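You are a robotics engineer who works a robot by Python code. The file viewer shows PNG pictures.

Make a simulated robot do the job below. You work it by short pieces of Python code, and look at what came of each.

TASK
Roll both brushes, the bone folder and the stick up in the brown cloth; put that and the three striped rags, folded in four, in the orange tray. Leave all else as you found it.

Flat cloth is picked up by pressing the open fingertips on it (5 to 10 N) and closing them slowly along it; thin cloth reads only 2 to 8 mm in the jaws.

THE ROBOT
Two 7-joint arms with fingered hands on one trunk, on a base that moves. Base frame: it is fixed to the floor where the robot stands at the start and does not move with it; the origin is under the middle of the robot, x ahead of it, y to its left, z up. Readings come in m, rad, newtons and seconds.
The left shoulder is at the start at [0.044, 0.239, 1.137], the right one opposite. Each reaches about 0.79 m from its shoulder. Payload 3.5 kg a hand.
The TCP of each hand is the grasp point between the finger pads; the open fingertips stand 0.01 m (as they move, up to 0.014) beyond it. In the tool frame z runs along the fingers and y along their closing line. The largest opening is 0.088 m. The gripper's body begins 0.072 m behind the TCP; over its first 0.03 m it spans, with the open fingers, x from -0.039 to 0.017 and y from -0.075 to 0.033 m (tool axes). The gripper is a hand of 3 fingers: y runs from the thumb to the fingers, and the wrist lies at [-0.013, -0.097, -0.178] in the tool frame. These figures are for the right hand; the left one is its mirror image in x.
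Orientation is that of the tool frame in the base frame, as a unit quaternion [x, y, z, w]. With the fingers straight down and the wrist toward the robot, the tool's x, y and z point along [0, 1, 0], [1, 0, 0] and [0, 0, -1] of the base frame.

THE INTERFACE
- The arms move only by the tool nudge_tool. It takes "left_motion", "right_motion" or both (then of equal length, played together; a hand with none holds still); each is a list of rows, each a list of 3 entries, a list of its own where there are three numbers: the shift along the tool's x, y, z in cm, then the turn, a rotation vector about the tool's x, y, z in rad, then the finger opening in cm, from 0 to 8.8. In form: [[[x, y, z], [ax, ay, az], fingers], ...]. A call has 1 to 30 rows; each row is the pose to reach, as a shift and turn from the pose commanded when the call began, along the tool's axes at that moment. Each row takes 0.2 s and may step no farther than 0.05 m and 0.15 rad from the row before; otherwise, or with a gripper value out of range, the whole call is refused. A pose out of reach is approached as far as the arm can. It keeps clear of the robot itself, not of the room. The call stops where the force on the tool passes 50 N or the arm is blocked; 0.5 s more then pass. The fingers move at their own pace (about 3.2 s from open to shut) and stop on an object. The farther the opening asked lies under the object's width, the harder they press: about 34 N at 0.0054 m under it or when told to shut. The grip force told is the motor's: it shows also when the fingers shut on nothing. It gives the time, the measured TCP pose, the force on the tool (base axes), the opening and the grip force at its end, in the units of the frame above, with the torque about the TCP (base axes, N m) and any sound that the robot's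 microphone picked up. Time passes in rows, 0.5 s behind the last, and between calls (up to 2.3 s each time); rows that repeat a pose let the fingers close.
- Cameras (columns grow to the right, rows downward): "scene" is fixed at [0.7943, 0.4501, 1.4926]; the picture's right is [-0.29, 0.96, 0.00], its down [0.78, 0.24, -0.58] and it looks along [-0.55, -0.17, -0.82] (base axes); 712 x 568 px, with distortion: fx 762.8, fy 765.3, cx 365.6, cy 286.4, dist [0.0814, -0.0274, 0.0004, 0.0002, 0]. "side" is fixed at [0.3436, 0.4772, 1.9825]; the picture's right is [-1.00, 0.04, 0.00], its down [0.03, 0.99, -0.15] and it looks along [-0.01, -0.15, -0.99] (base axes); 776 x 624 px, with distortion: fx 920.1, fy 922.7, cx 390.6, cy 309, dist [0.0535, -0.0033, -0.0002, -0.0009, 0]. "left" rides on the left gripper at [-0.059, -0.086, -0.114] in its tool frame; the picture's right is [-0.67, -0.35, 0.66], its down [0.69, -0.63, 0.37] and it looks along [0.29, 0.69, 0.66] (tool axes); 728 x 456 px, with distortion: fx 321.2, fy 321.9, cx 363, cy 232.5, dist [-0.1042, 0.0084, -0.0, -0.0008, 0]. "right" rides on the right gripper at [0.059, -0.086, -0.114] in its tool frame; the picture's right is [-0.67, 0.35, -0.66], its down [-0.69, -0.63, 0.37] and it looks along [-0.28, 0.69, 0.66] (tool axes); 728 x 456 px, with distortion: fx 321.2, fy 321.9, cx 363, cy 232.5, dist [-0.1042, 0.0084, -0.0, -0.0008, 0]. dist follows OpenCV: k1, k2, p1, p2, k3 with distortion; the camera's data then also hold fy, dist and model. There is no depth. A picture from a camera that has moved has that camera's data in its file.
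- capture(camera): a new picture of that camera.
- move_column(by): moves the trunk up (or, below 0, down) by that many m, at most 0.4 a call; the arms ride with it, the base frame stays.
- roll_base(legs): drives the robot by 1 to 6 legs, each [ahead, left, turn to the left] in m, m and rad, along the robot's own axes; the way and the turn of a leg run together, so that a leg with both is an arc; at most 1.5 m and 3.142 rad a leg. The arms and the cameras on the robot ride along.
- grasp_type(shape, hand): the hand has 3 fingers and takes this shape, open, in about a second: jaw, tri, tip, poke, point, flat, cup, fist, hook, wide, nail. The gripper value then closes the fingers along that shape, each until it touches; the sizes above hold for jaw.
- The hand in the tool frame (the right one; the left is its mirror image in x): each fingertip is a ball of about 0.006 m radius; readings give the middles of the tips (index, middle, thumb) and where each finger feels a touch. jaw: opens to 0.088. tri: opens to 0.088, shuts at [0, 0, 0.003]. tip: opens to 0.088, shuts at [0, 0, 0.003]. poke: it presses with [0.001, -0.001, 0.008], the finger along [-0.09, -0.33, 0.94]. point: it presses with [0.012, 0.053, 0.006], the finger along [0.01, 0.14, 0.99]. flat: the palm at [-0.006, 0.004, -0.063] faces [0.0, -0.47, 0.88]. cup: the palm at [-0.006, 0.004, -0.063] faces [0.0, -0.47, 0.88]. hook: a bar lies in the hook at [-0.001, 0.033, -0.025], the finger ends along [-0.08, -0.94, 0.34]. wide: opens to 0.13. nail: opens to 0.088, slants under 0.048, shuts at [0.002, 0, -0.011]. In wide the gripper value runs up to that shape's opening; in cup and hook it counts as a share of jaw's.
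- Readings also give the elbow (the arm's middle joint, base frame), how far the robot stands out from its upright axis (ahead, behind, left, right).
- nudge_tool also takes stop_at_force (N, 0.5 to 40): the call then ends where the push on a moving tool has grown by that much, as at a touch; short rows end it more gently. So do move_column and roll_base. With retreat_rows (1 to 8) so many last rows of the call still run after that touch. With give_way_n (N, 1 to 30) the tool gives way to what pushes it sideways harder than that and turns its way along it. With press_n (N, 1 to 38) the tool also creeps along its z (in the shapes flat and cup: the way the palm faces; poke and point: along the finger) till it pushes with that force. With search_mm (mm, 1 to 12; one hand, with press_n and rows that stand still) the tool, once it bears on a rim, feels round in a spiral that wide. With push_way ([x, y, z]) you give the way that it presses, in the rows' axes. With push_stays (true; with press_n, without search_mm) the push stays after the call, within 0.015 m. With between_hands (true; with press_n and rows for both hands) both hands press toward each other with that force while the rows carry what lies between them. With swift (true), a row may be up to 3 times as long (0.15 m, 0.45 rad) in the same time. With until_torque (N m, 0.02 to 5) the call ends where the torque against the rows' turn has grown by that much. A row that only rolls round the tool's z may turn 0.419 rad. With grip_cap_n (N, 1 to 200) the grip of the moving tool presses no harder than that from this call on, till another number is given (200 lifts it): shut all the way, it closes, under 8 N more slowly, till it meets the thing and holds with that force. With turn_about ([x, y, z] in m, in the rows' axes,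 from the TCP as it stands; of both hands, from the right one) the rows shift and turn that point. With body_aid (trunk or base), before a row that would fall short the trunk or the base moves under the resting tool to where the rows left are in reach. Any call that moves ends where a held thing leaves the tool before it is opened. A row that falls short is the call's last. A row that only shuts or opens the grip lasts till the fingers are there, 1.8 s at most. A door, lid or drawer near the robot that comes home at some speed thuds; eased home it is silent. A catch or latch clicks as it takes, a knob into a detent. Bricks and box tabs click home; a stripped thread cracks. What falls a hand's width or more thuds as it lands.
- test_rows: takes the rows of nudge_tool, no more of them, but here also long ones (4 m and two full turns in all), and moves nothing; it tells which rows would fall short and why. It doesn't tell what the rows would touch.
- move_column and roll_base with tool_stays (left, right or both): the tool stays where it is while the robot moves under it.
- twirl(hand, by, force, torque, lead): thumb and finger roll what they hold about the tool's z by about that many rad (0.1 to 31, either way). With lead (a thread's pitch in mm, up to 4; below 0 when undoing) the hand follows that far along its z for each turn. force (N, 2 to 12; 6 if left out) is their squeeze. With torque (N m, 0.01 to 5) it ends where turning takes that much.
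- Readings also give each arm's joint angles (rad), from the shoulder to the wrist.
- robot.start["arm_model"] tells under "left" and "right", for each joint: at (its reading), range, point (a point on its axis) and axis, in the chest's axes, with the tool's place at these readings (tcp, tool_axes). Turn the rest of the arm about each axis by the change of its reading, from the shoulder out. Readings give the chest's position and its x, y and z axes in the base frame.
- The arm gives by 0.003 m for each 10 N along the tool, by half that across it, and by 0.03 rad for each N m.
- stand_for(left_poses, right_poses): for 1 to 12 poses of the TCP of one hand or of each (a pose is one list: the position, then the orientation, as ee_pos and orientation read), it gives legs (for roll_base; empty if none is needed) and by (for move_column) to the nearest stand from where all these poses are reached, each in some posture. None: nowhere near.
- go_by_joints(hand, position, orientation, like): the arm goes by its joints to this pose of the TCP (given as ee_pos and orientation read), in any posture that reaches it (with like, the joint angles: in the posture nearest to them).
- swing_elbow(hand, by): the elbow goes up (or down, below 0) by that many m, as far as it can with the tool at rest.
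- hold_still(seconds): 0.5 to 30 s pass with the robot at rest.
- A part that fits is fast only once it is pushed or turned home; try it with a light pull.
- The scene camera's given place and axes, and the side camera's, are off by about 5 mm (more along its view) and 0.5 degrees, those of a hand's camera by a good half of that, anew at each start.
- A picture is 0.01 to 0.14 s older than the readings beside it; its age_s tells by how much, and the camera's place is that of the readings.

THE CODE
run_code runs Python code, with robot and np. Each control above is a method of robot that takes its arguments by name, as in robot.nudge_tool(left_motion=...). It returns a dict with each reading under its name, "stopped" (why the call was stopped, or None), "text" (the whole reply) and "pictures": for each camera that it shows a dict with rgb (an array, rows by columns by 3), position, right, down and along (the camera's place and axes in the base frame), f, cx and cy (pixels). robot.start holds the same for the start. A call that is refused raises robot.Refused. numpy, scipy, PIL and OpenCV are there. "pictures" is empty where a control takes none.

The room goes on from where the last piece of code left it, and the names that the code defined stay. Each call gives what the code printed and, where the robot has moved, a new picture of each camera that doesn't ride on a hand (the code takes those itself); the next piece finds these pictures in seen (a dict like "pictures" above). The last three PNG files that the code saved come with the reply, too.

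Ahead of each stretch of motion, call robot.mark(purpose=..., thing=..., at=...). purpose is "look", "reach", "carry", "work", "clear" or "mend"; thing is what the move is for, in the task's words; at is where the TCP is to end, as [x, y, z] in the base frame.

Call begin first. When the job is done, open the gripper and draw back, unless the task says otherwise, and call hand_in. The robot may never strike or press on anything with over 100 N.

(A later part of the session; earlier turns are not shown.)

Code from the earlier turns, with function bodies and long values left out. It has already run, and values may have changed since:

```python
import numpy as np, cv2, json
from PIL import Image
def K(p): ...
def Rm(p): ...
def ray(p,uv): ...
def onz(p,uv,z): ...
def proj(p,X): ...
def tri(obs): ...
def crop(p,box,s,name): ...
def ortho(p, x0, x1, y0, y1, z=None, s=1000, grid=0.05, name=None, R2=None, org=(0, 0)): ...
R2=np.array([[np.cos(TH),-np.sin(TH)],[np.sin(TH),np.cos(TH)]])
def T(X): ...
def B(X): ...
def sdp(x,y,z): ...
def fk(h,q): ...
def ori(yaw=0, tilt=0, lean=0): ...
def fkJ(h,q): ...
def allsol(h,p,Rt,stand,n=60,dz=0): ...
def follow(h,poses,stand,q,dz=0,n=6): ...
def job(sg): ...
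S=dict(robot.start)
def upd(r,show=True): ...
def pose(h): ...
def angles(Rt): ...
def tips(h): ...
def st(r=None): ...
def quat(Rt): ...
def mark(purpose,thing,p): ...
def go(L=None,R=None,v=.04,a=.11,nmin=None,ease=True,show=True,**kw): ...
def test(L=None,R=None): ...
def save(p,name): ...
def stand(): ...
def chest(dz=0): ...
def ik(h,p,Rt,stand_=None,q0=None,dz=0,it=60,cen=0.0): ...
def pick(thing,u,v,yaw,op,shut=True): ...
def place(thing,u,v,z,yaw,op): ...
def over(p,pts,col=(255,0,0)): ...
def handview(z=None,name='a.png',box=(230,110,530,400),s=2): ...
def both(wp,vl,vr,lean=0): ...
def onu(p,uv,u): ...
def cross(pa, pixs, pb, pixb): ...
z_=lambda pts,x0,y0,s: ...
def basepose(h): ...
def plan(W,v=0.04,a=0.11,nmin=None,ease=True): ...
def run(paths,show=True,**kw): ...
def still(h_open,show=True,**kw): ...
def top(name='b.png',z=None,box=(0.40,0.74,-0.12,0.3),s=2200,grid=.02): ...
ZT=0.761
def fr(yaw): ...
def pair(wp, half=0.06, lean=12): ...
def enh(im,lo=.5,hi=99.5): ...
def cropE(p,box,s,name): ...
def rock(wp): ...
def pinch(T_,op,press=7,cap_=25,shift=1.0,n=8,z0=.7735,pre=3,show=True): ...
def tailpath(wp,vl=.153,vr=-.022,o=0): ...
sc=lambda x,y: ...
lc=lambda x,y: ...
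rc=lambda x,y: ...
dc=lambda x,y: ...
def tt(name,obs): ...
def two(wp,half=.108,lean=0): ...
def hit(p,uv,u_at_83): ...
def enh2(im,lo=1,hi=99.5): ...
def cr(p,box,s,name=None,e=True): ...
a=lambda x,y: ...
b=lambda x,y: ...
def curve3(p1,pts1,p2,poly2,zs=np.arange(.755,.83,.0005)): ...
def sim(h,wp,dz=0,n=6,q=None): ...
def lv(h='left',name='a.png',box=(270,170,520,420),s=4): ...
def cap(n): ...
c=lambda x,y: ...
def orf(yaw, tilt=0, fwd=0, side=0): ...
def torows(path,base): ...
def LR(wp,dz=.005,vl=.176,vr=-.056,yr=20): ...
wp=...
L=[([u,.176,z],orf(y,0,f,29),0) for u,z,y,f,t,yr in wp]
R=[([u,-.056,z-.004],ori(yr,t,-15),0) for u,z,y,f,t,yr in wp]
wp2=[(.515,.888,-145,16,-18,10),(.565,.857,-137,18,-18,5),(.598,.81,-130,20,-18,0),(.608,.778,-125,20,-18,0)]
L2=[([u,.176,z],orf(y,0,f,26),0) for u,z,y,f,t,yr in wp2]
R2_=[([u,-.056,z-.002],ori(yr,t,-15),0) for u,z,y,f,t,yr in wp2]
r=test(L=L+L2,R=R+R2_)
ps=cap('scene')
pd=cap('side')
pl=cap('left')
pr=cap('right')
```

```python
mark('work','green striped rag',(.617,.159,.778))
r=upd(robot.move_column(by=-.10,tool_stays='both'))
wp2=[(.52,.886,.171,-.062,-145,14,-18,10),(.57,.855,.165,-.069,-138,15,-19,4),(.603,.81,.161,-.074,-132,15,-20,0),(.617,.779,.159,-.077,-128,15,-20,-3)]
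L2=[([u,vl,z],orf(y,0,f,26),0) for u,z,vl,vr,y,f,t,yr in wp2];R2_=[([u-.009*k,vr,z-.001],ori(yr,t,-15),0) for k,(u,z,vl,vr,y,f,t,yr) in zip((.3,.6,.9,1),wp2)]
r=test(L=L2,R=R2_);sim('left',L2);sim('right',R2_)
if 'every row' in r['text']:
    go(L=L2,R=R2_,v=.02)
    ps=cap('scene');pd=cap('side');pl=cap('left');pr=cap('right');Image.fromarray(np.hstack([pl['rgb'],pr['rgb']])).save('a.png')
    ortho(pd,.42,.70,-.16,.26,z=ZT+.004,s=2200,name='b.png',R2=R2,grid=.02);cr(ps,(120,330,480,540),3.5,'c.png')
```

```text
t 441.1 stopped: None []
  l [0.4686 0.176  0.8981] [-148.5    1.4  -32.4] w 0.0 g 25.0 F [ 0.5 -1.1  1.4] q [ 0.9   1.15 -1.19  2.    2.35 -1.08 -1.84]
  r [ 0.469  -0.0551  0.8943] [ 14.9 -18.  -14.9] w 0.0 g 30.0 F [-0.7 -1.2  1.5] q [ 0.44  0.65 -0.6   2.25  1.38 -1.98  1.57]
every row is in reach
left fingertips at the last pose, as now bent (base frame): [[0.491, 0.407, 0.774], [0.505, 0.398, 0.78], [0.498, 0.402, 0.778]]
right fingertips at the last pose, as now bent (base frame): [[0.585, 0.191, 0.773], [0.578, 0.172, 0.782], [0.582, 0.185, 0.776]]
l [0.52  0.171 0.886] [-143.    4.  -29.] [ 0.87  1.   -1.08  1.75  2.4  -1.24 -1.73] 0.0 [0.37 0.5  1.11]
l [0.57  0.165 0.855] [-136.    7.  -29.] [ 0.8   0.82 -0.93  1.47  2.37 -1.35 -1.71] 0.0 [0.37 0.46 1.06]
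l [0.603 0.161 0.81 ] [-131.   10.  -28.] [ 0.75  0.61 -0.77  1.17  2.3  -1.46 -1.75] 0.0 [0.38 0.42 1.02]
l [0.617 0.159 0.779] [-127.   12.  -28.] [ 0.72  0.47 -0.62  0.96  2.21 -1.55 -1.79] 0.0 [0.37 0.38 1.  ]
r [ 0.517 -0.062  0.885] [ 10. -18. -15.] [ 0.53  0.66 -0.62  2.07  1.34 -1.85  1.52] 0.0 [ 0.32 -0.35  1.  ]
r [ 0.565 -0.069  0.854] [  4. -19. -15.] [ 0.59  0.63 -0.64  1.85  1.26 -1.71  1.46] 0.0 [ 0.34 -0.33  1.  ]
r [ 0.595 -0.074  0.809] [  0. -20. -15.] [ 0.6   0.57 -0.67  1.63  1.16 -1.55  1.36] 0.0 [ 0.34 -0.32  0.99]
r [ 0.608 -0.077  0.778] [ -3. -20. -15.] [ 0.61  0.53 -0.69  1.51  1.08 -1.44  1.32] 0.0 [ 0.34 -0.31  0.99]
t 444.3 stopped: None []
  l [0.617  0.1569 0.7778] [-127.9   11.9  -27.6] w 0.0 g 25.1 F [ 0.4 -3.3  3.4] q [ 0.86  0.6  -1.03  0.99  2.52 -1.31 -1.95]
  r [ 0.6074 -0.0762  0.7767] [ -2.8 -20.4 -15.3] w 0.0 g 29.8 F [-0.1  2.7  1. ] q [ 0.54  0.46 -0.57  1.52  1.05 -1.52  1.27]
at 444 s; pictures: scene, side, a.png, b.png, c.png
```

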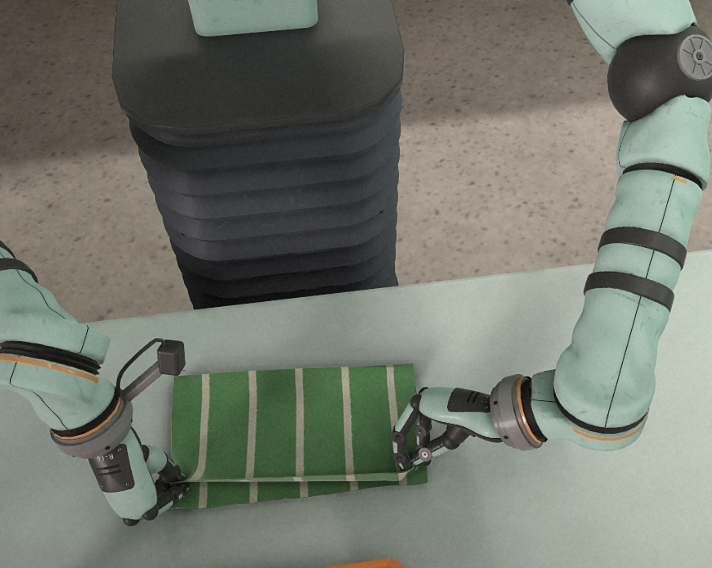

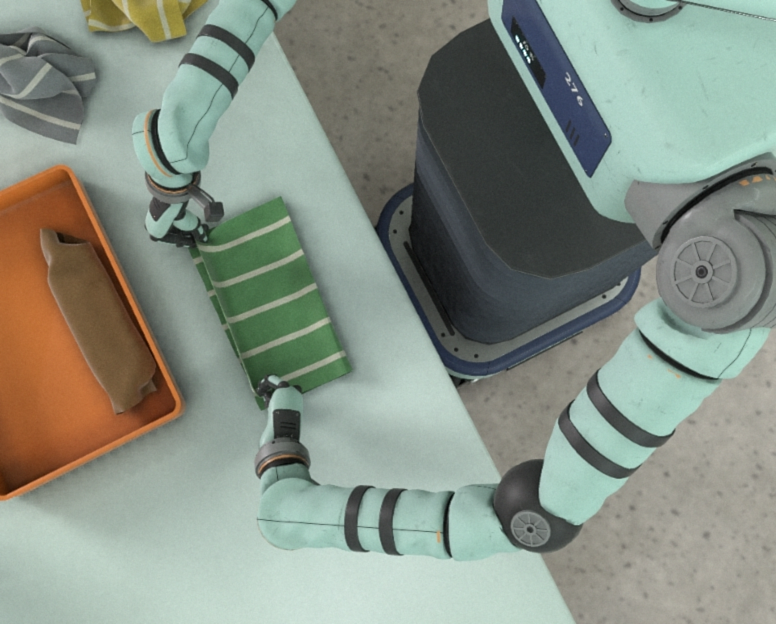

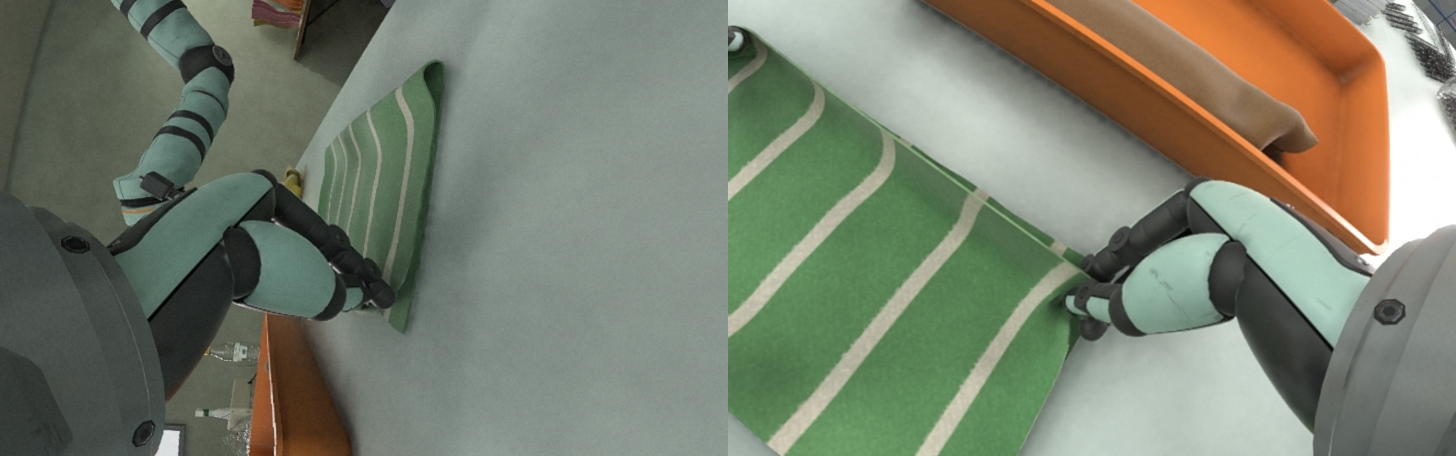

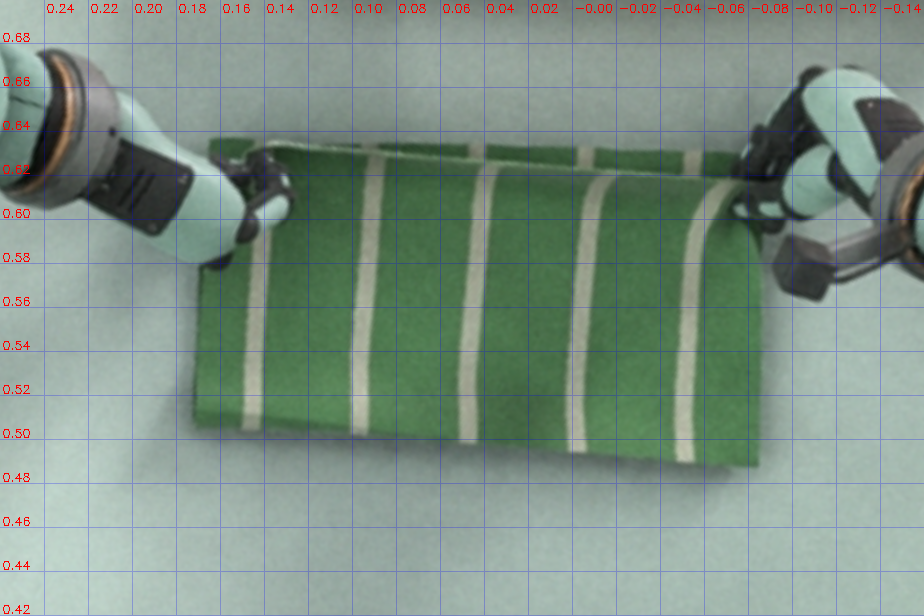

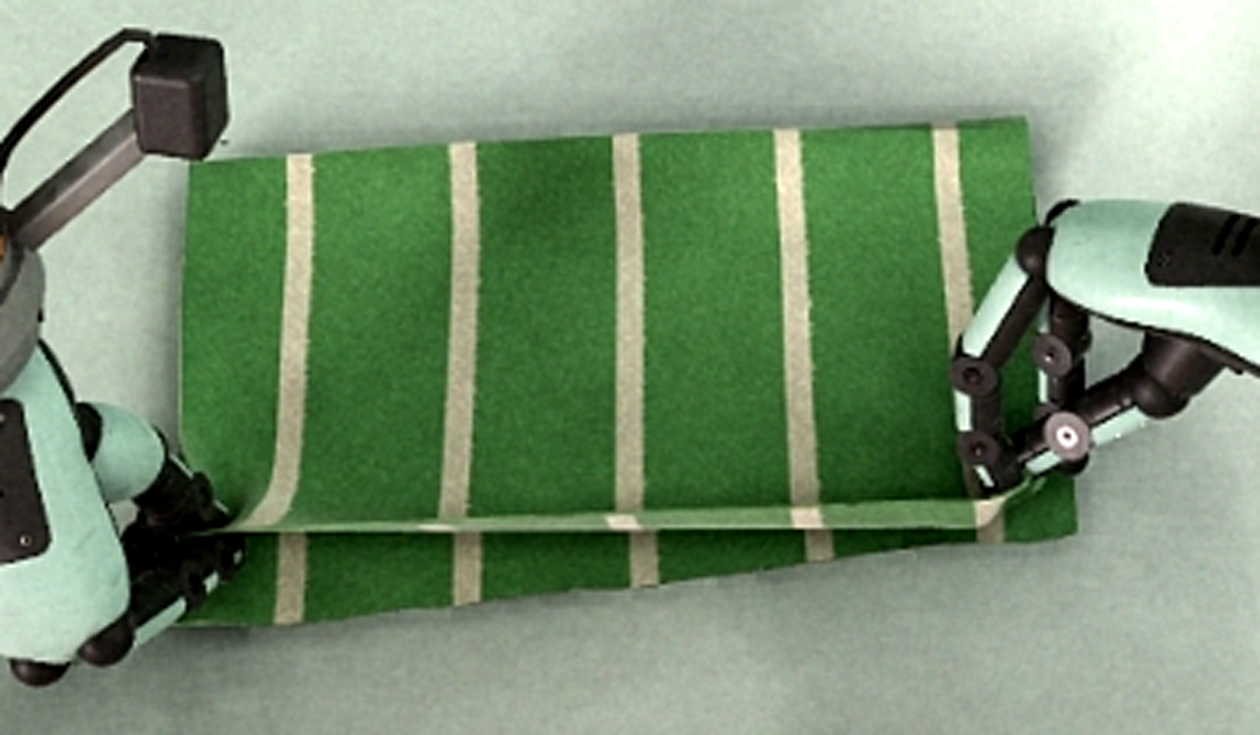

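```python
Rl=pose('left')[1];Rr=pose('right')[1]
mark('clear','green striped rag',(.65,.19,.83))
L=[([.607,.159,.779],Rl,0),([.610,.162,.780],Rl,.026),([.640,.183,.781],Rl,.03),([.65,.205,.83],orf(-118,0,15,22),.04)]
R=[([.610,-.077,.778],Rr,0),([.614,-.079,.781],Rr,.026),([.648,-.090,.782],ori(-3,-12,-15),.03),([.655,-.115,.83],ori(0,-5,-15),.04)]
r=test(L=L,R=R)
if 'every row' in r['text']:
    go(L=L,R=R,v=.02,nmin=[1.5,4,2,2])
    ps=cap('scene');pd=cap('side');pl=cap('left');pr=cap('right');Image.fromarray(np.hstack([pl['rgb'],pr['rgb']])).save('a.png')
    ortho(pd,.42,.70,-.16,.26,z=ZT+.004,s=2200,name='b.png',R2=R2,grid=.02);cr(ps,(120,330,480,540),3.5,'c.png')
```

```text
every row is in reach
left fingertips at the last pose, as now bent (base frame): [[0.5, 0.468, 0.828], [0.515, 0.455, 0.831], [0.506, 0.458, 0.831]]
right fingertips at the last pose, as now bent (base frame): [[0.644, 0.176, 0.828], [0.636, 0.156, 0.832], [0.641, 0.17, 0.829]]
t 447.2 stopped: None []
  l [0.6502 0.2059 0.831 ] [-117.3   12.1  -23.5] w 0.0395 g 0.0 F [ 0.  -0.4  0.6] q [ 0.86  0.71 -0.88  1.06  2.46 -1.36 -1.69]
  r [ 0.6545 -0.1164  0.831 ] [ -0.2  -4.6 -14.6] w 0.0388 g 0.1 F [-0.6  0.2 -0.3] q [ 0.54  0.58 -0.51  1.64  0.93 -1.35  1.13]
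at 447 s; pictures: scene, side, a.png, b.png, c.png
```

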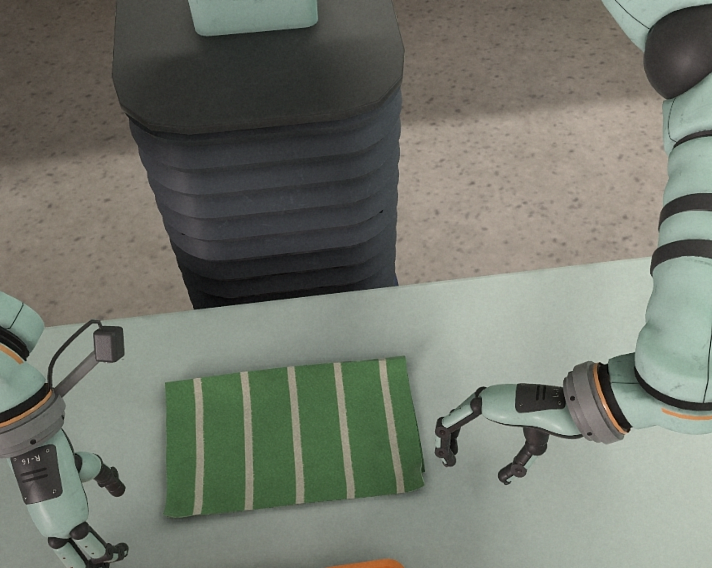

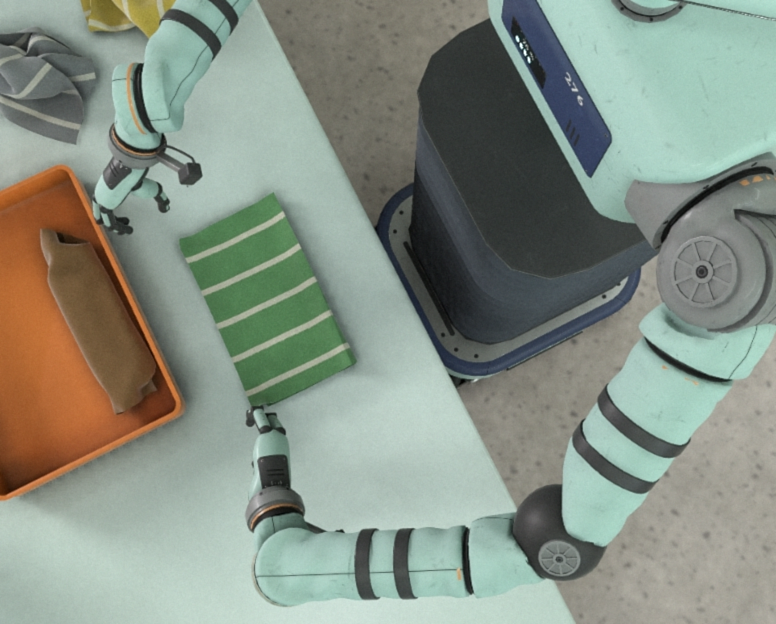

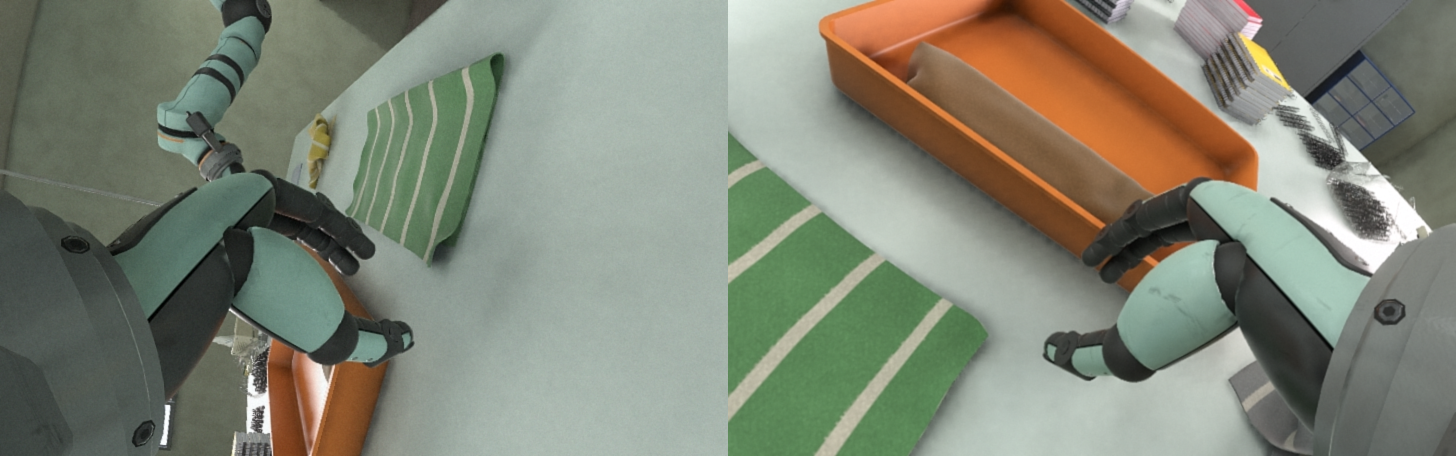

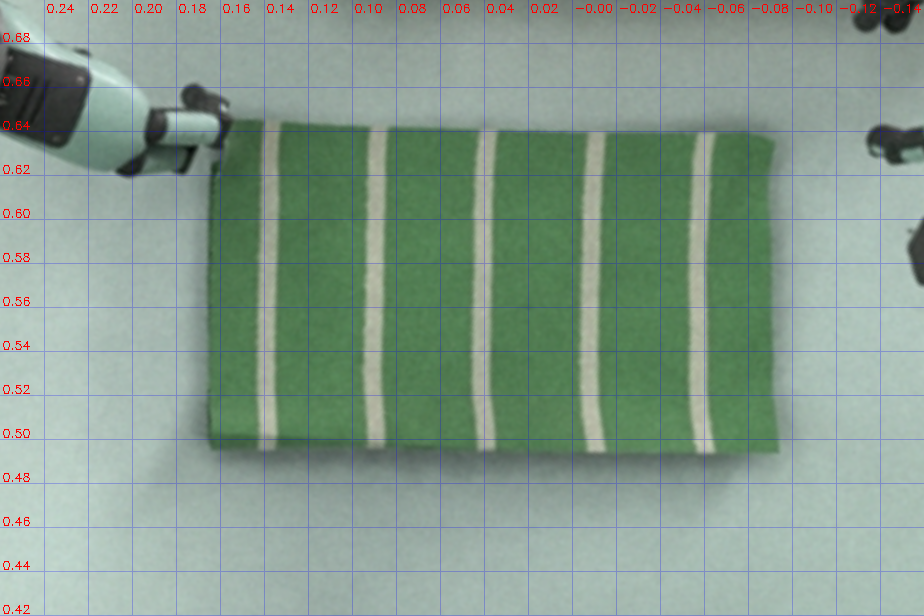

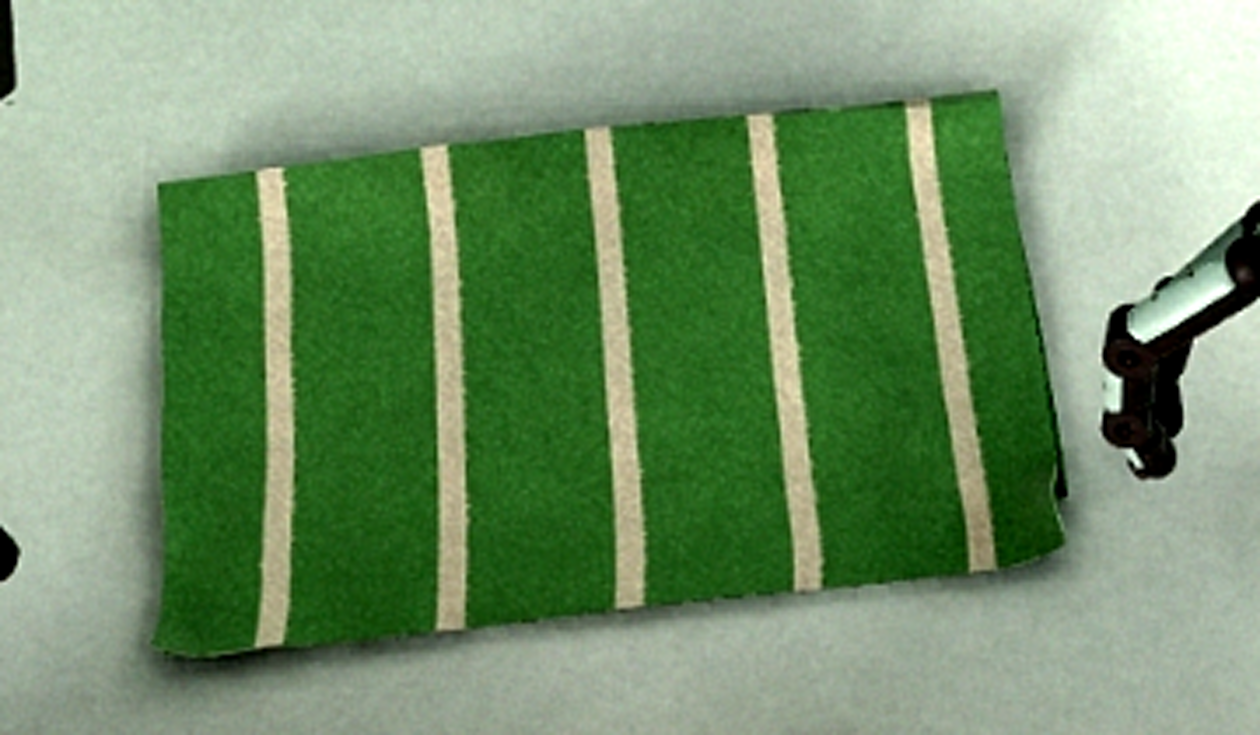

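```python
R=[([.60,-.03,.835],ori(50,0,-5),.07),([.562,.035,.80],ori(88,1,0),.07),([.56,.038,.775],ori(90,1,0),.07)]
L=[([.63,.26,.90],orf(-75,0,12,28),.04),([.59,.31,.98],orf(-35,0,8,38),.04),([.57,.32,1.03],orf(-15,0,5,45),.04)]
r=test(L=L,R=R);sim('left',L);sr=sim('right',R)
if 'every row' in r['text']:
    mark('reach','green striped rag',(.56,.038,.772))
    go(L=L,R=R,v=.035,a=.12,nmin=[1,1,2])
    print(tips('right').round(4))
    still({'right':[.07]*5},press_n=7)
    print(tips('right').round(4))
    still({'right':list(np.linspace(.064,0,11))+[0]},grip_cap_n=28)
    ps=cap('scene');pd=cap('side');pr=cap('right');save(pr,'a.png')
    ortho(pd,.42,.70,-.16,.26,z=ZT+.004,s=2200,name='b.png',R2=R2,grid=.02);cr(ps,(120,330,480,540),3.5,'c.png')
```

```text
every row is in reach
left fingertips at the last pose, as now bent (base frame): [[0.408, 0.533, 1.037], [0.408, 0.543, 1.027], [0.359, 0.521, 1.021]]
right fingertips at the last pose, as now bent (base frame): [[0.478, 0.291, 0.772], [0.49, 0.297, 0.773], [0.504, 0.246, 0.773]]
l [0.63 0.26 0.9 ] [-73.  30.  -4.] [ 0.51  0.91 -0.51  1.46  2.39 -1.04 -1.11] 0.0 [0.31 0.5  1.04]
l [0.59 0.31 0.98] [-25.  26.  29.] [ 0.22  1.21 -0.31  1.87  2.23 -0.59 -0.34] 0.0 [0.23 0.56 1.1 ]
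l [0.57 0.32 1.03] [-7. 14. 43.] [ 0.15  1.47 -0.27  2.03  2.13 -0.43  0.22] 0.0 [0.21 0.59 1.17]
r [ 0.6   -0.03   0.835] [50. -0. -5.] [ 0.66  0.61 -0.75  1.67  1.25 -1.2   0.31] 0.0 [ 0.35 -0.32  1.  ]
r [0.562 0.035 0.8  ] [88.  1.  0.] [ 0.75  0.46 -0.88  1.46  1.57 -1.22 -0.42] 0.0 [ 0.38 -0.28  1.  ]
r [0.56  0.038 0.775] [90.  1. -0.] [ 0.73  0.42 -0.89  1.38  1.58 -1.19 -0.53] 0.0 [ 0.37 -0.27  0.99]
t 452.2 stopped: None []
  l [0.5699 0.3208 1.0294] [-7.4 13.9 43.7] w 0.0395 g 0.0 F [ 0.2 -0.7  1.4] q [ 0.29  1.61 -0.5   2.05  2.47 -0.28 -0.11]
  r [0.5599 0.0383 0.7751] [89.8  1.1 -0.2] w 0.07 g 0.1 F [-1.2  0.7  1. ] q [ 0.72  0.42 -0.87  1.39  1.57 -1.21 -0.52]
[[ 0.5553  0.0782  0.772 ]
 [ 0.5687  0.0793  0.7724]
 [ 0.5602 -0.0032  0.7719]]
t 453.6 stopped: None []
  l [0.5696 0.3209 1.0293] [-7.4 13.9 43.7] w 0.0395 g 0.1 F [ 0.1 -0.6  1.4] q [ 0.29  1.61 -0.51  2.05  2.47 -0.28 -0.11]
  r [0.5603 0.0377 0.7699] [89.8  1.  -0.3] w 0.0696 g 0.0 F [-0.4  0.2  4.2] q [ 0.72  0.42 -0.87  1.37  1.57 -1.2  -0.55]
[[ 0.5557  0.0777  0.7667]
 [ 0.5691  0.0788  0.7671]
 [ 0.5607 -0.0037  0.7668]]
t 460.5 stopped: None []
  l [0.5696 0.3211 1.0294] [-7.4 13.9 43.7] w 0.0395 g 0.1 F [-0.5 -1.1  1.3] q [ 0.29  1.61 -0.5   2.05  2.47 -0.28 -0.11]
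  r [0.56   0.0379 0.7708] [89.8  1.2 -0.2] w 0.0098 g 28.5 F [-1.3 -1.5  4.4] q [ 0.72  0.42 -0.87  1.37  1.58 -1.2  -0.55]
at 461 s; pictures: scene, side, a.png, b.png, c.png
```

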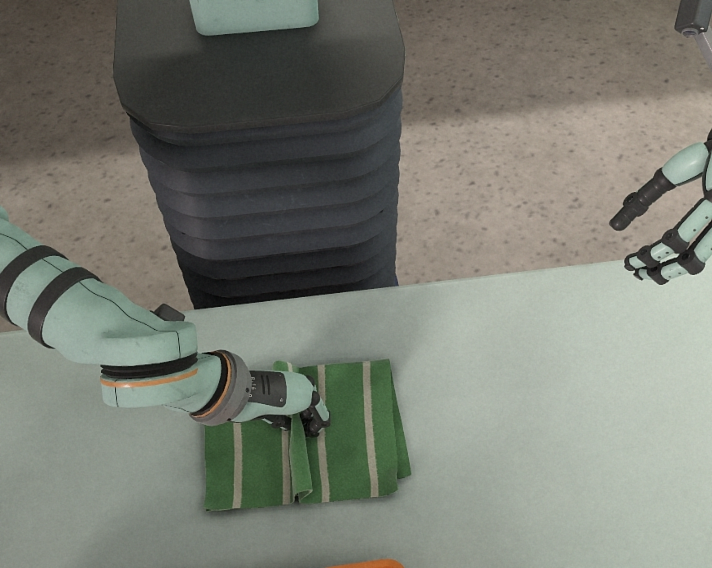

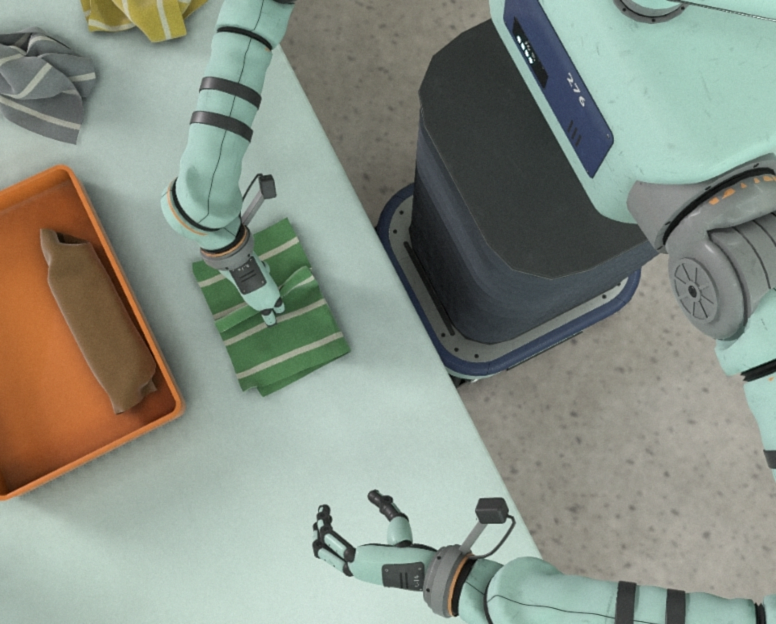

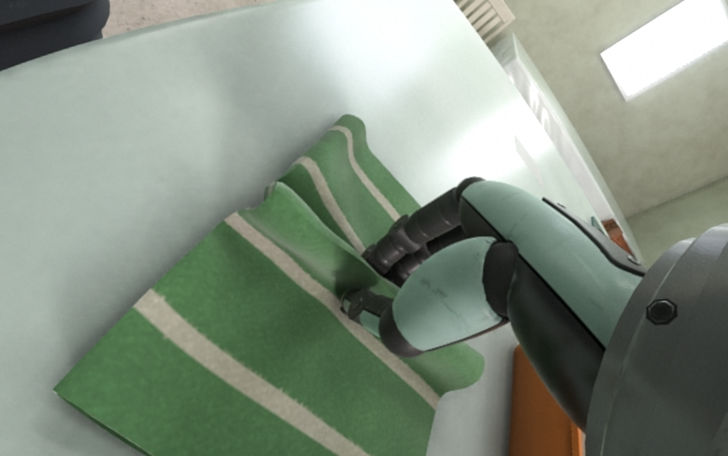

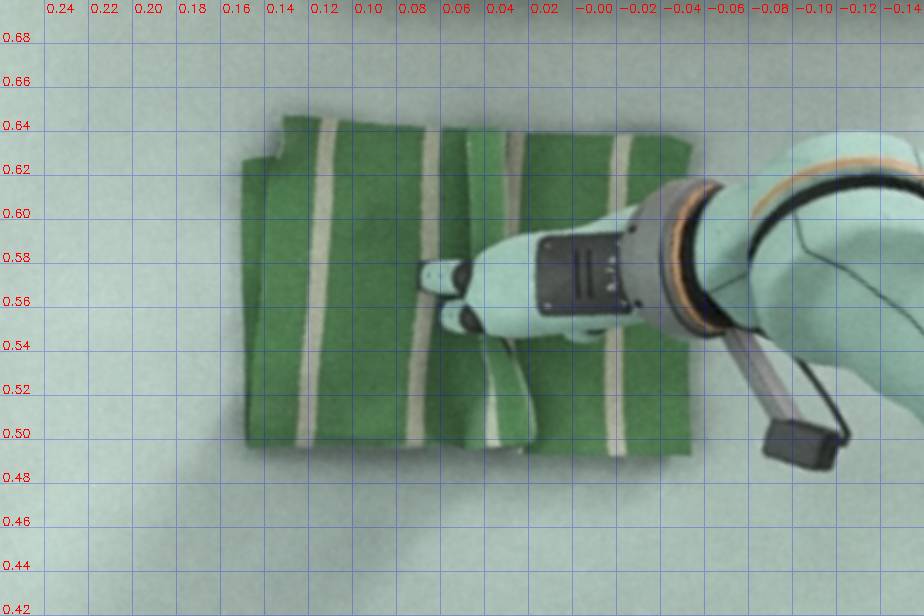

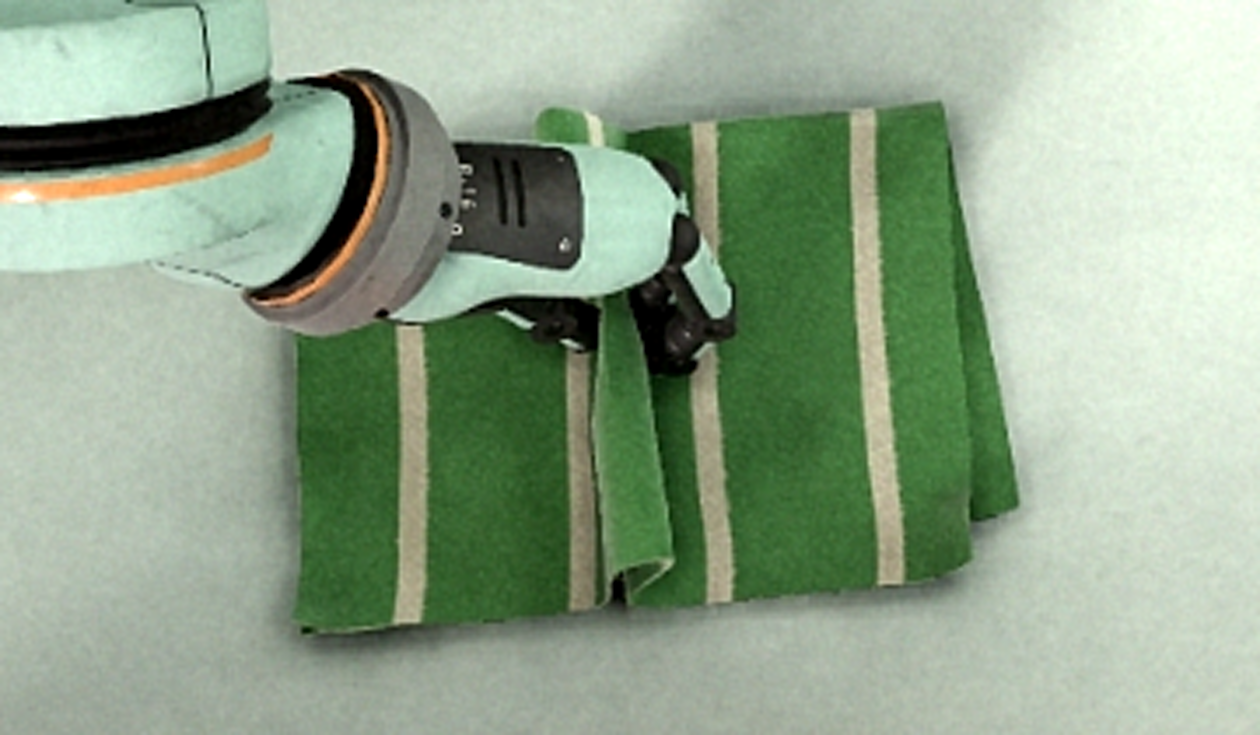

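```python
mark('carry','green striped rag',(.865,-.138,.787))
R=[([.56,.038,.82],ori(90,1),0),([.565,.034,.885],ori(86,2),0),([.60,.005,.935],ori(58,8),0)]
go(R=R,v=.022)
ps=cap('scene');pd=cap('side');pr=cap('right');pl=cap('left');Image.fromarray(np.hstack([pl['rgb'],pr['rgb']])).save('a.png');cr(ps,(120,280,400,520),4,'c.png')
```

```text
t 463.3 stopped: None []
  l [0.5701 0.321  1.0294] [-7.4 13.9 43.7] w 0.0395 g 0.1 F [-0.3 -1.1  1.1] q [ 0.29  1.61 -0.5   2.05  2.47 -0.28 -0.11]
  r [0.5998 0.0049 0.9338] [58.3  8.   0.1] w 0.0059 g 27.5 F [-1.5  1.   0.8] q [ 0.77  0.67 -0.72  1.87  1.33 -1.24  0.35]
at 464 s; pictures: scene, side, a.png, c.png
```

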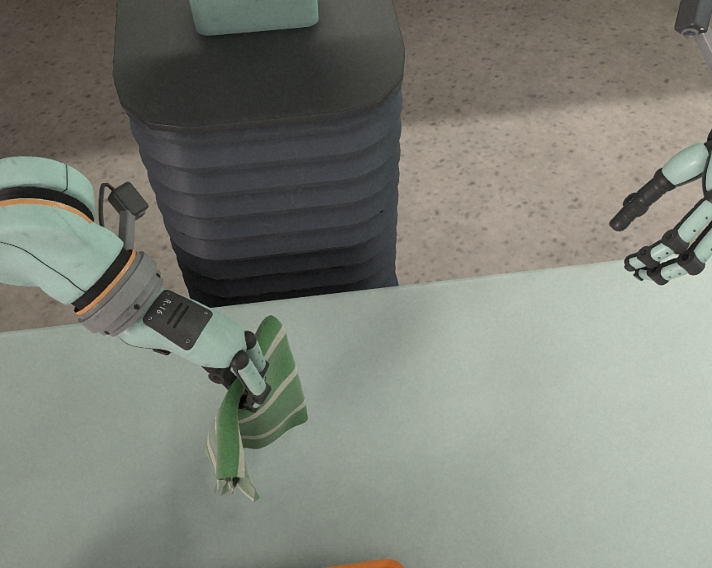

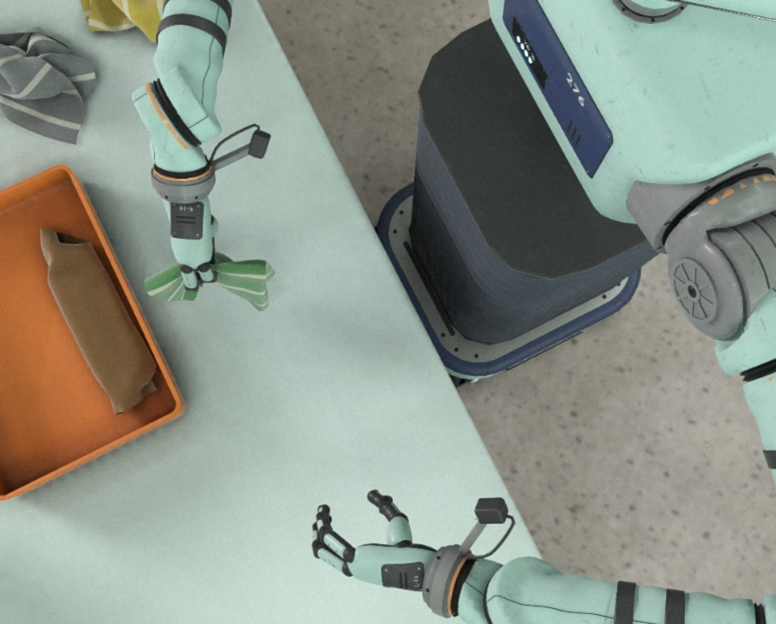

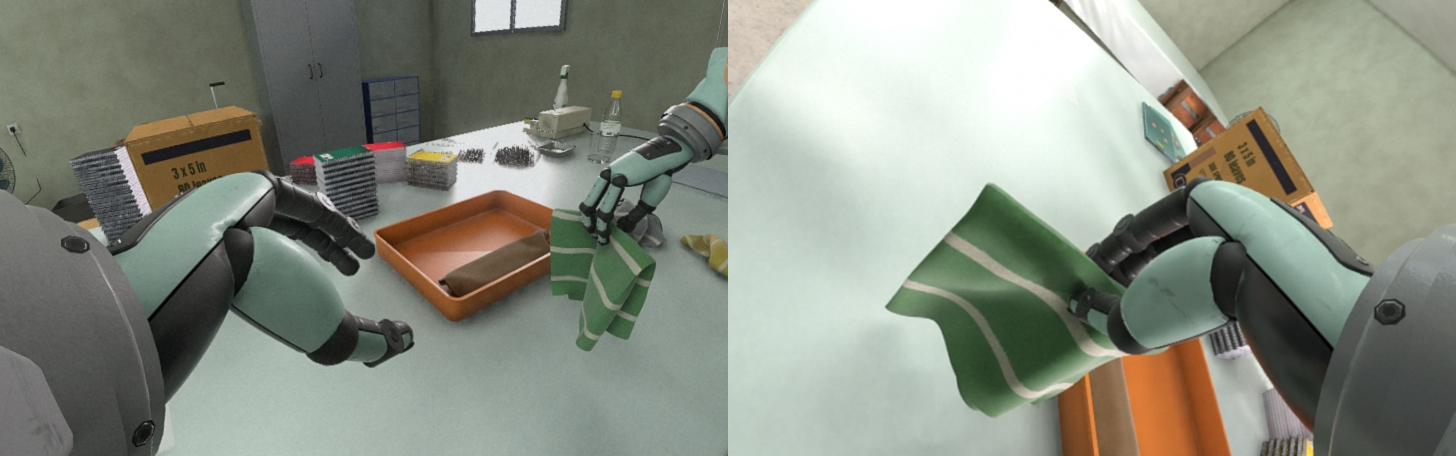

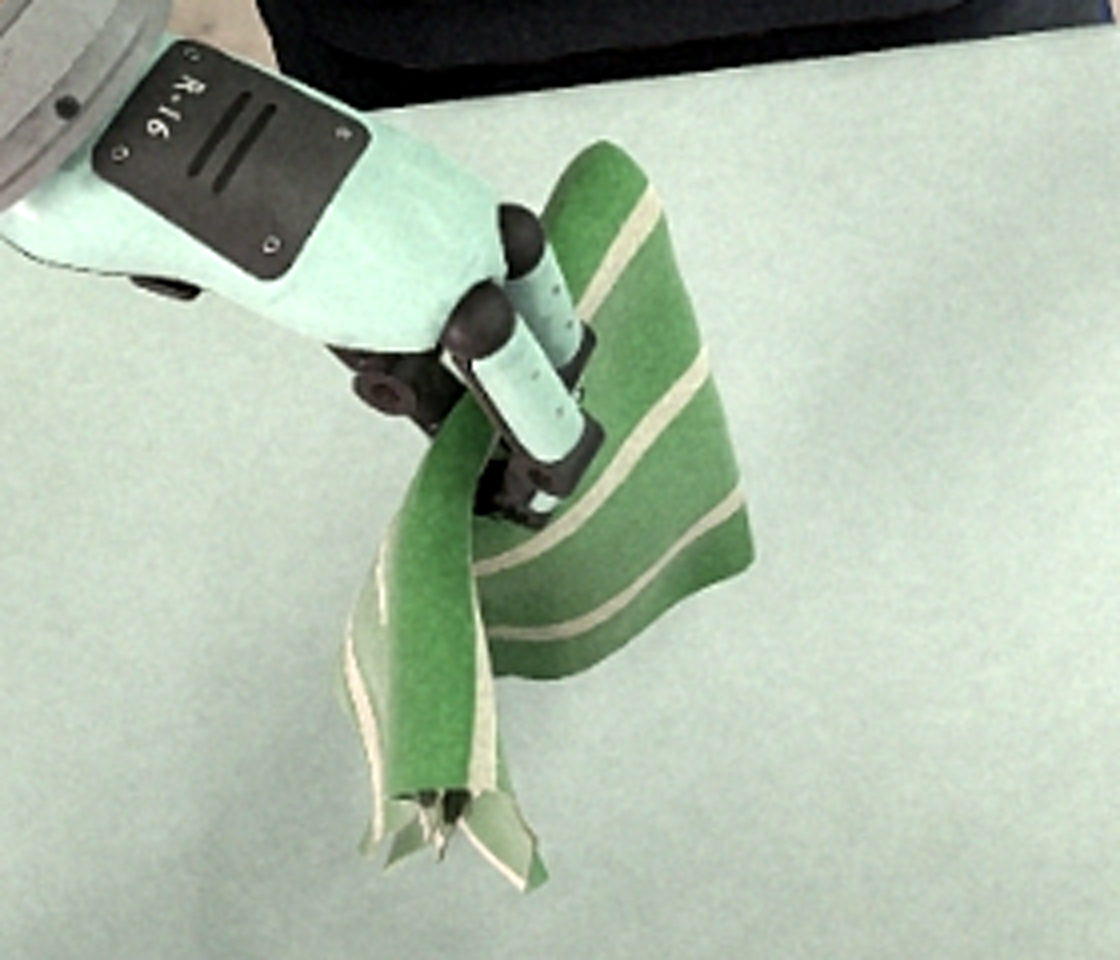

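```python
cr(pl,(520,170,690,370),5,'a.png');cr(pd,(130,230,290,330),6,'b.png');cr(pr,(130,160,470,440),3,'c.png')
```

```text
at 464 s; pictures: a.png, b.png, c.png
```

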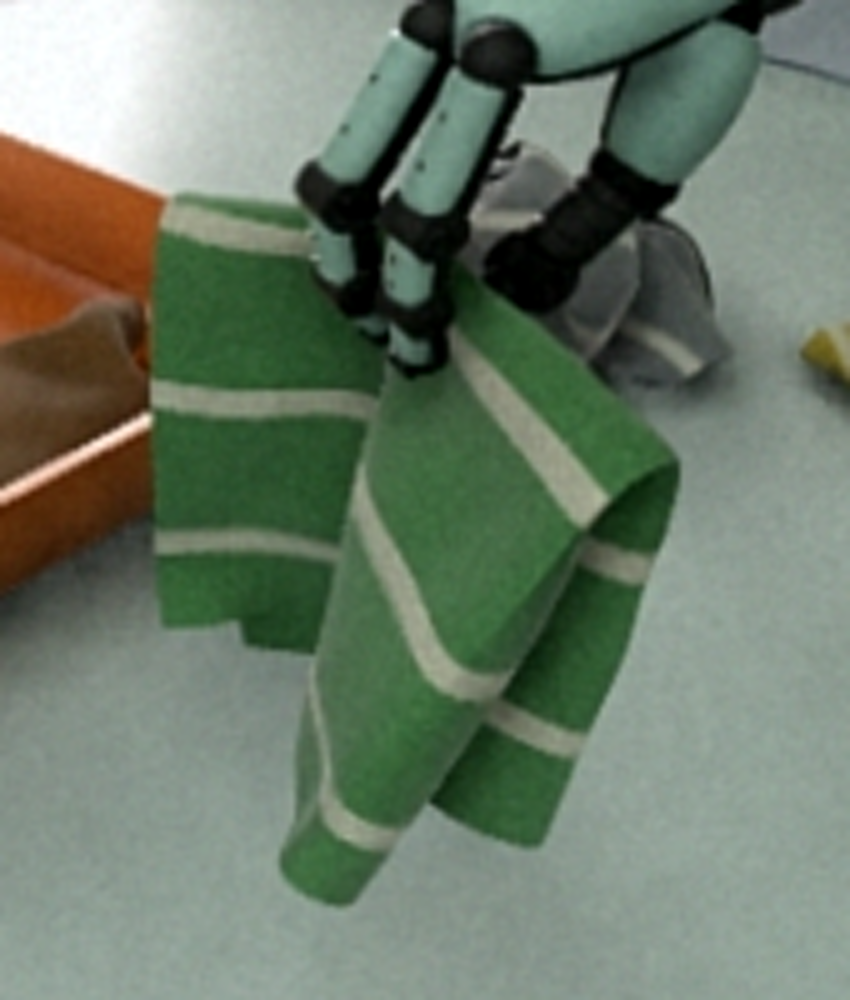

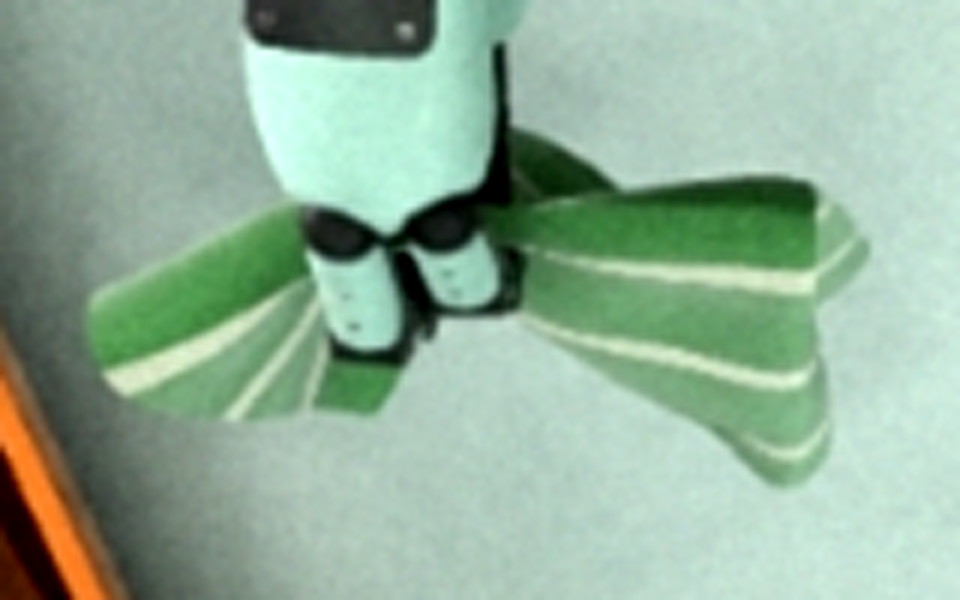

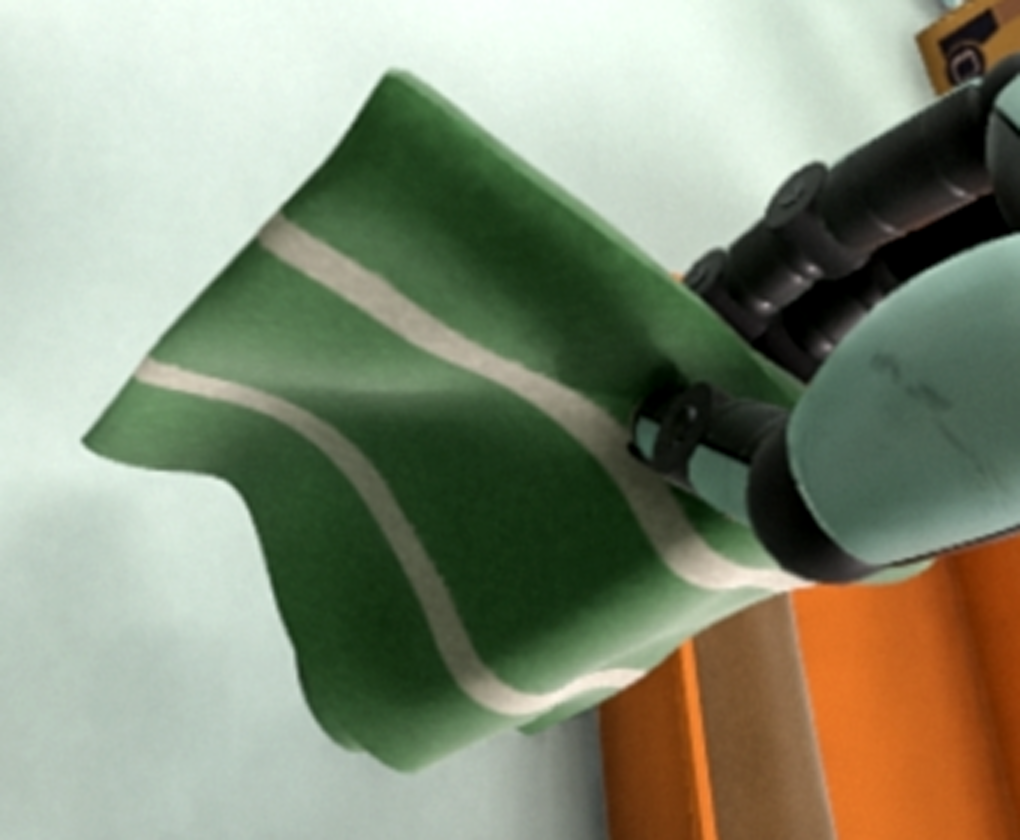

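```python
R=[([.72,-.07,1.015],ori(25,26),0),([.84,-.128,1.085],ori(4,48),0),([.895,-.138,1.10],ori(0,56),0)]
r=test(R=R);sr=sim('right',R)
sim('right',[([.90,-.138,.90],ori(0,56)),([.93,-.138,.87],ori(0,58)),([.90,-.138,.825],ori(0,42)),([.865,-.138,.787],ori(0,20))],dz=-.2,q=(sr[0]-[0,0,.2],sr[1],sr[2]))
if 'every row' in r['text']:
    go(R=R,v=.035)
    r=upd(robot.move_column(by=-.20));print(T(S['left_elbow']),T(S['right_elbow']))
    pr=cap('right');pl=cap('left');save(pl,'a.png');save(pr,'b.png')
```

```text
every row is in reach
right fingertips at the last pose, as now bent (base frame): [[0.875, 0.257, 1.107], [0.881, 0.245, 1.107], [0.868, 0.25, 1.097]]
r [ 0.72  -0.07   1.015] [25. 26. -0.] [ 0.73  0.62 -0.47  1.8   0.84 -1.14  0.72] 0.0 [ 0.37 -0.33  1.03]
r [ 0.84  -0.128  1.085] [ 4. 48. -0.] [ 0.83  0.42 -0.29  1.46  0.14 -0.8   0.86] 0.0 [ 0.4  -0.27  1.03]
r [ 0.895 -0.138  1.1  ] [ 0. 56. -0.] [ 0.95  0.32 -0.21  1.14 -0.27 -0.52  0.96] 0.0 [ 0.43 -0.23  1.05]
r [ 0.9   -0.138  0.9  ] [ 0. 56. -0.] [ 0.97  0.32 -0.22  1.11 -0.29 -0.5   0.98] 0.0 [ 0.43 -0.23  0.85]
r [ 0.93  -0.138  0.87 ] [ 0. 58. -0.] [ 1.06  0.17  0.04  0.78 -0.89 -0.18  1.16] 0.0 [ 0.44 -0.19  0.87]
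r [ 0.9   -0.138  0.825] [ 0. 42. -0.] [ 1.    0.35 -0.34  0.98  0.01 -0.61  0.91] 0.0 [ 0.44 -0.23  0.86]
r [ 0.865 -0.138  0.787] [ 0. 20. -0.] [ 1.05  0.38 -0.36  1.    0.53 -1.04  0.76] 0.0 [ 0.44 -0.24  0.88]
t 467.7 stopped: None []
  l [0.5702 0.3211 1.0293] [-7.4 13.9 43.7] w 0.0395 g 0.0 F [-0.2 -1.   1.1] q [ 0.29  1.61 -0.5   2.05  2.47 -0.28 -0.11]
  r [ 0.8952 -0.1381  1.0999] [ 0.3 56.   0. ] w 0.0049 g 28.0 F [-1.3  1.3 -0.7] q [ 0.94  0.33 -0.22  1.17 -0.24 -0.53  0.95]
t 471.5 stopped: the arm was blocked (right forearm on something outside, ahead, 0.76 m up); the commanded pose is now the measured one []
  l [0.5709 0.32   0.8605] [-7.4 13.4 43.7] w 0.0395 g 0.1 F [ 0.4 -0.3  3. ] q [-0.25  1.49  0.28  2.22  2.11 -0.39  0.24]
  r [ 0.8969 -0.14    0.9415] [ 0.  55.5  0.3] w 0.0049 g 27.6 F [-0.8  1.3  0.7] q [ 0.98  0.23  0.02  1.55 -0.01 -0.74  0.57]
[0.2115 0.5918 1.011 ] [ 0.4518 -0.2119  0.819 ]
at 472 s; hardest press of base, trunk or arm so far: 43 N; pictures: scene, side, a.png, b.png
```

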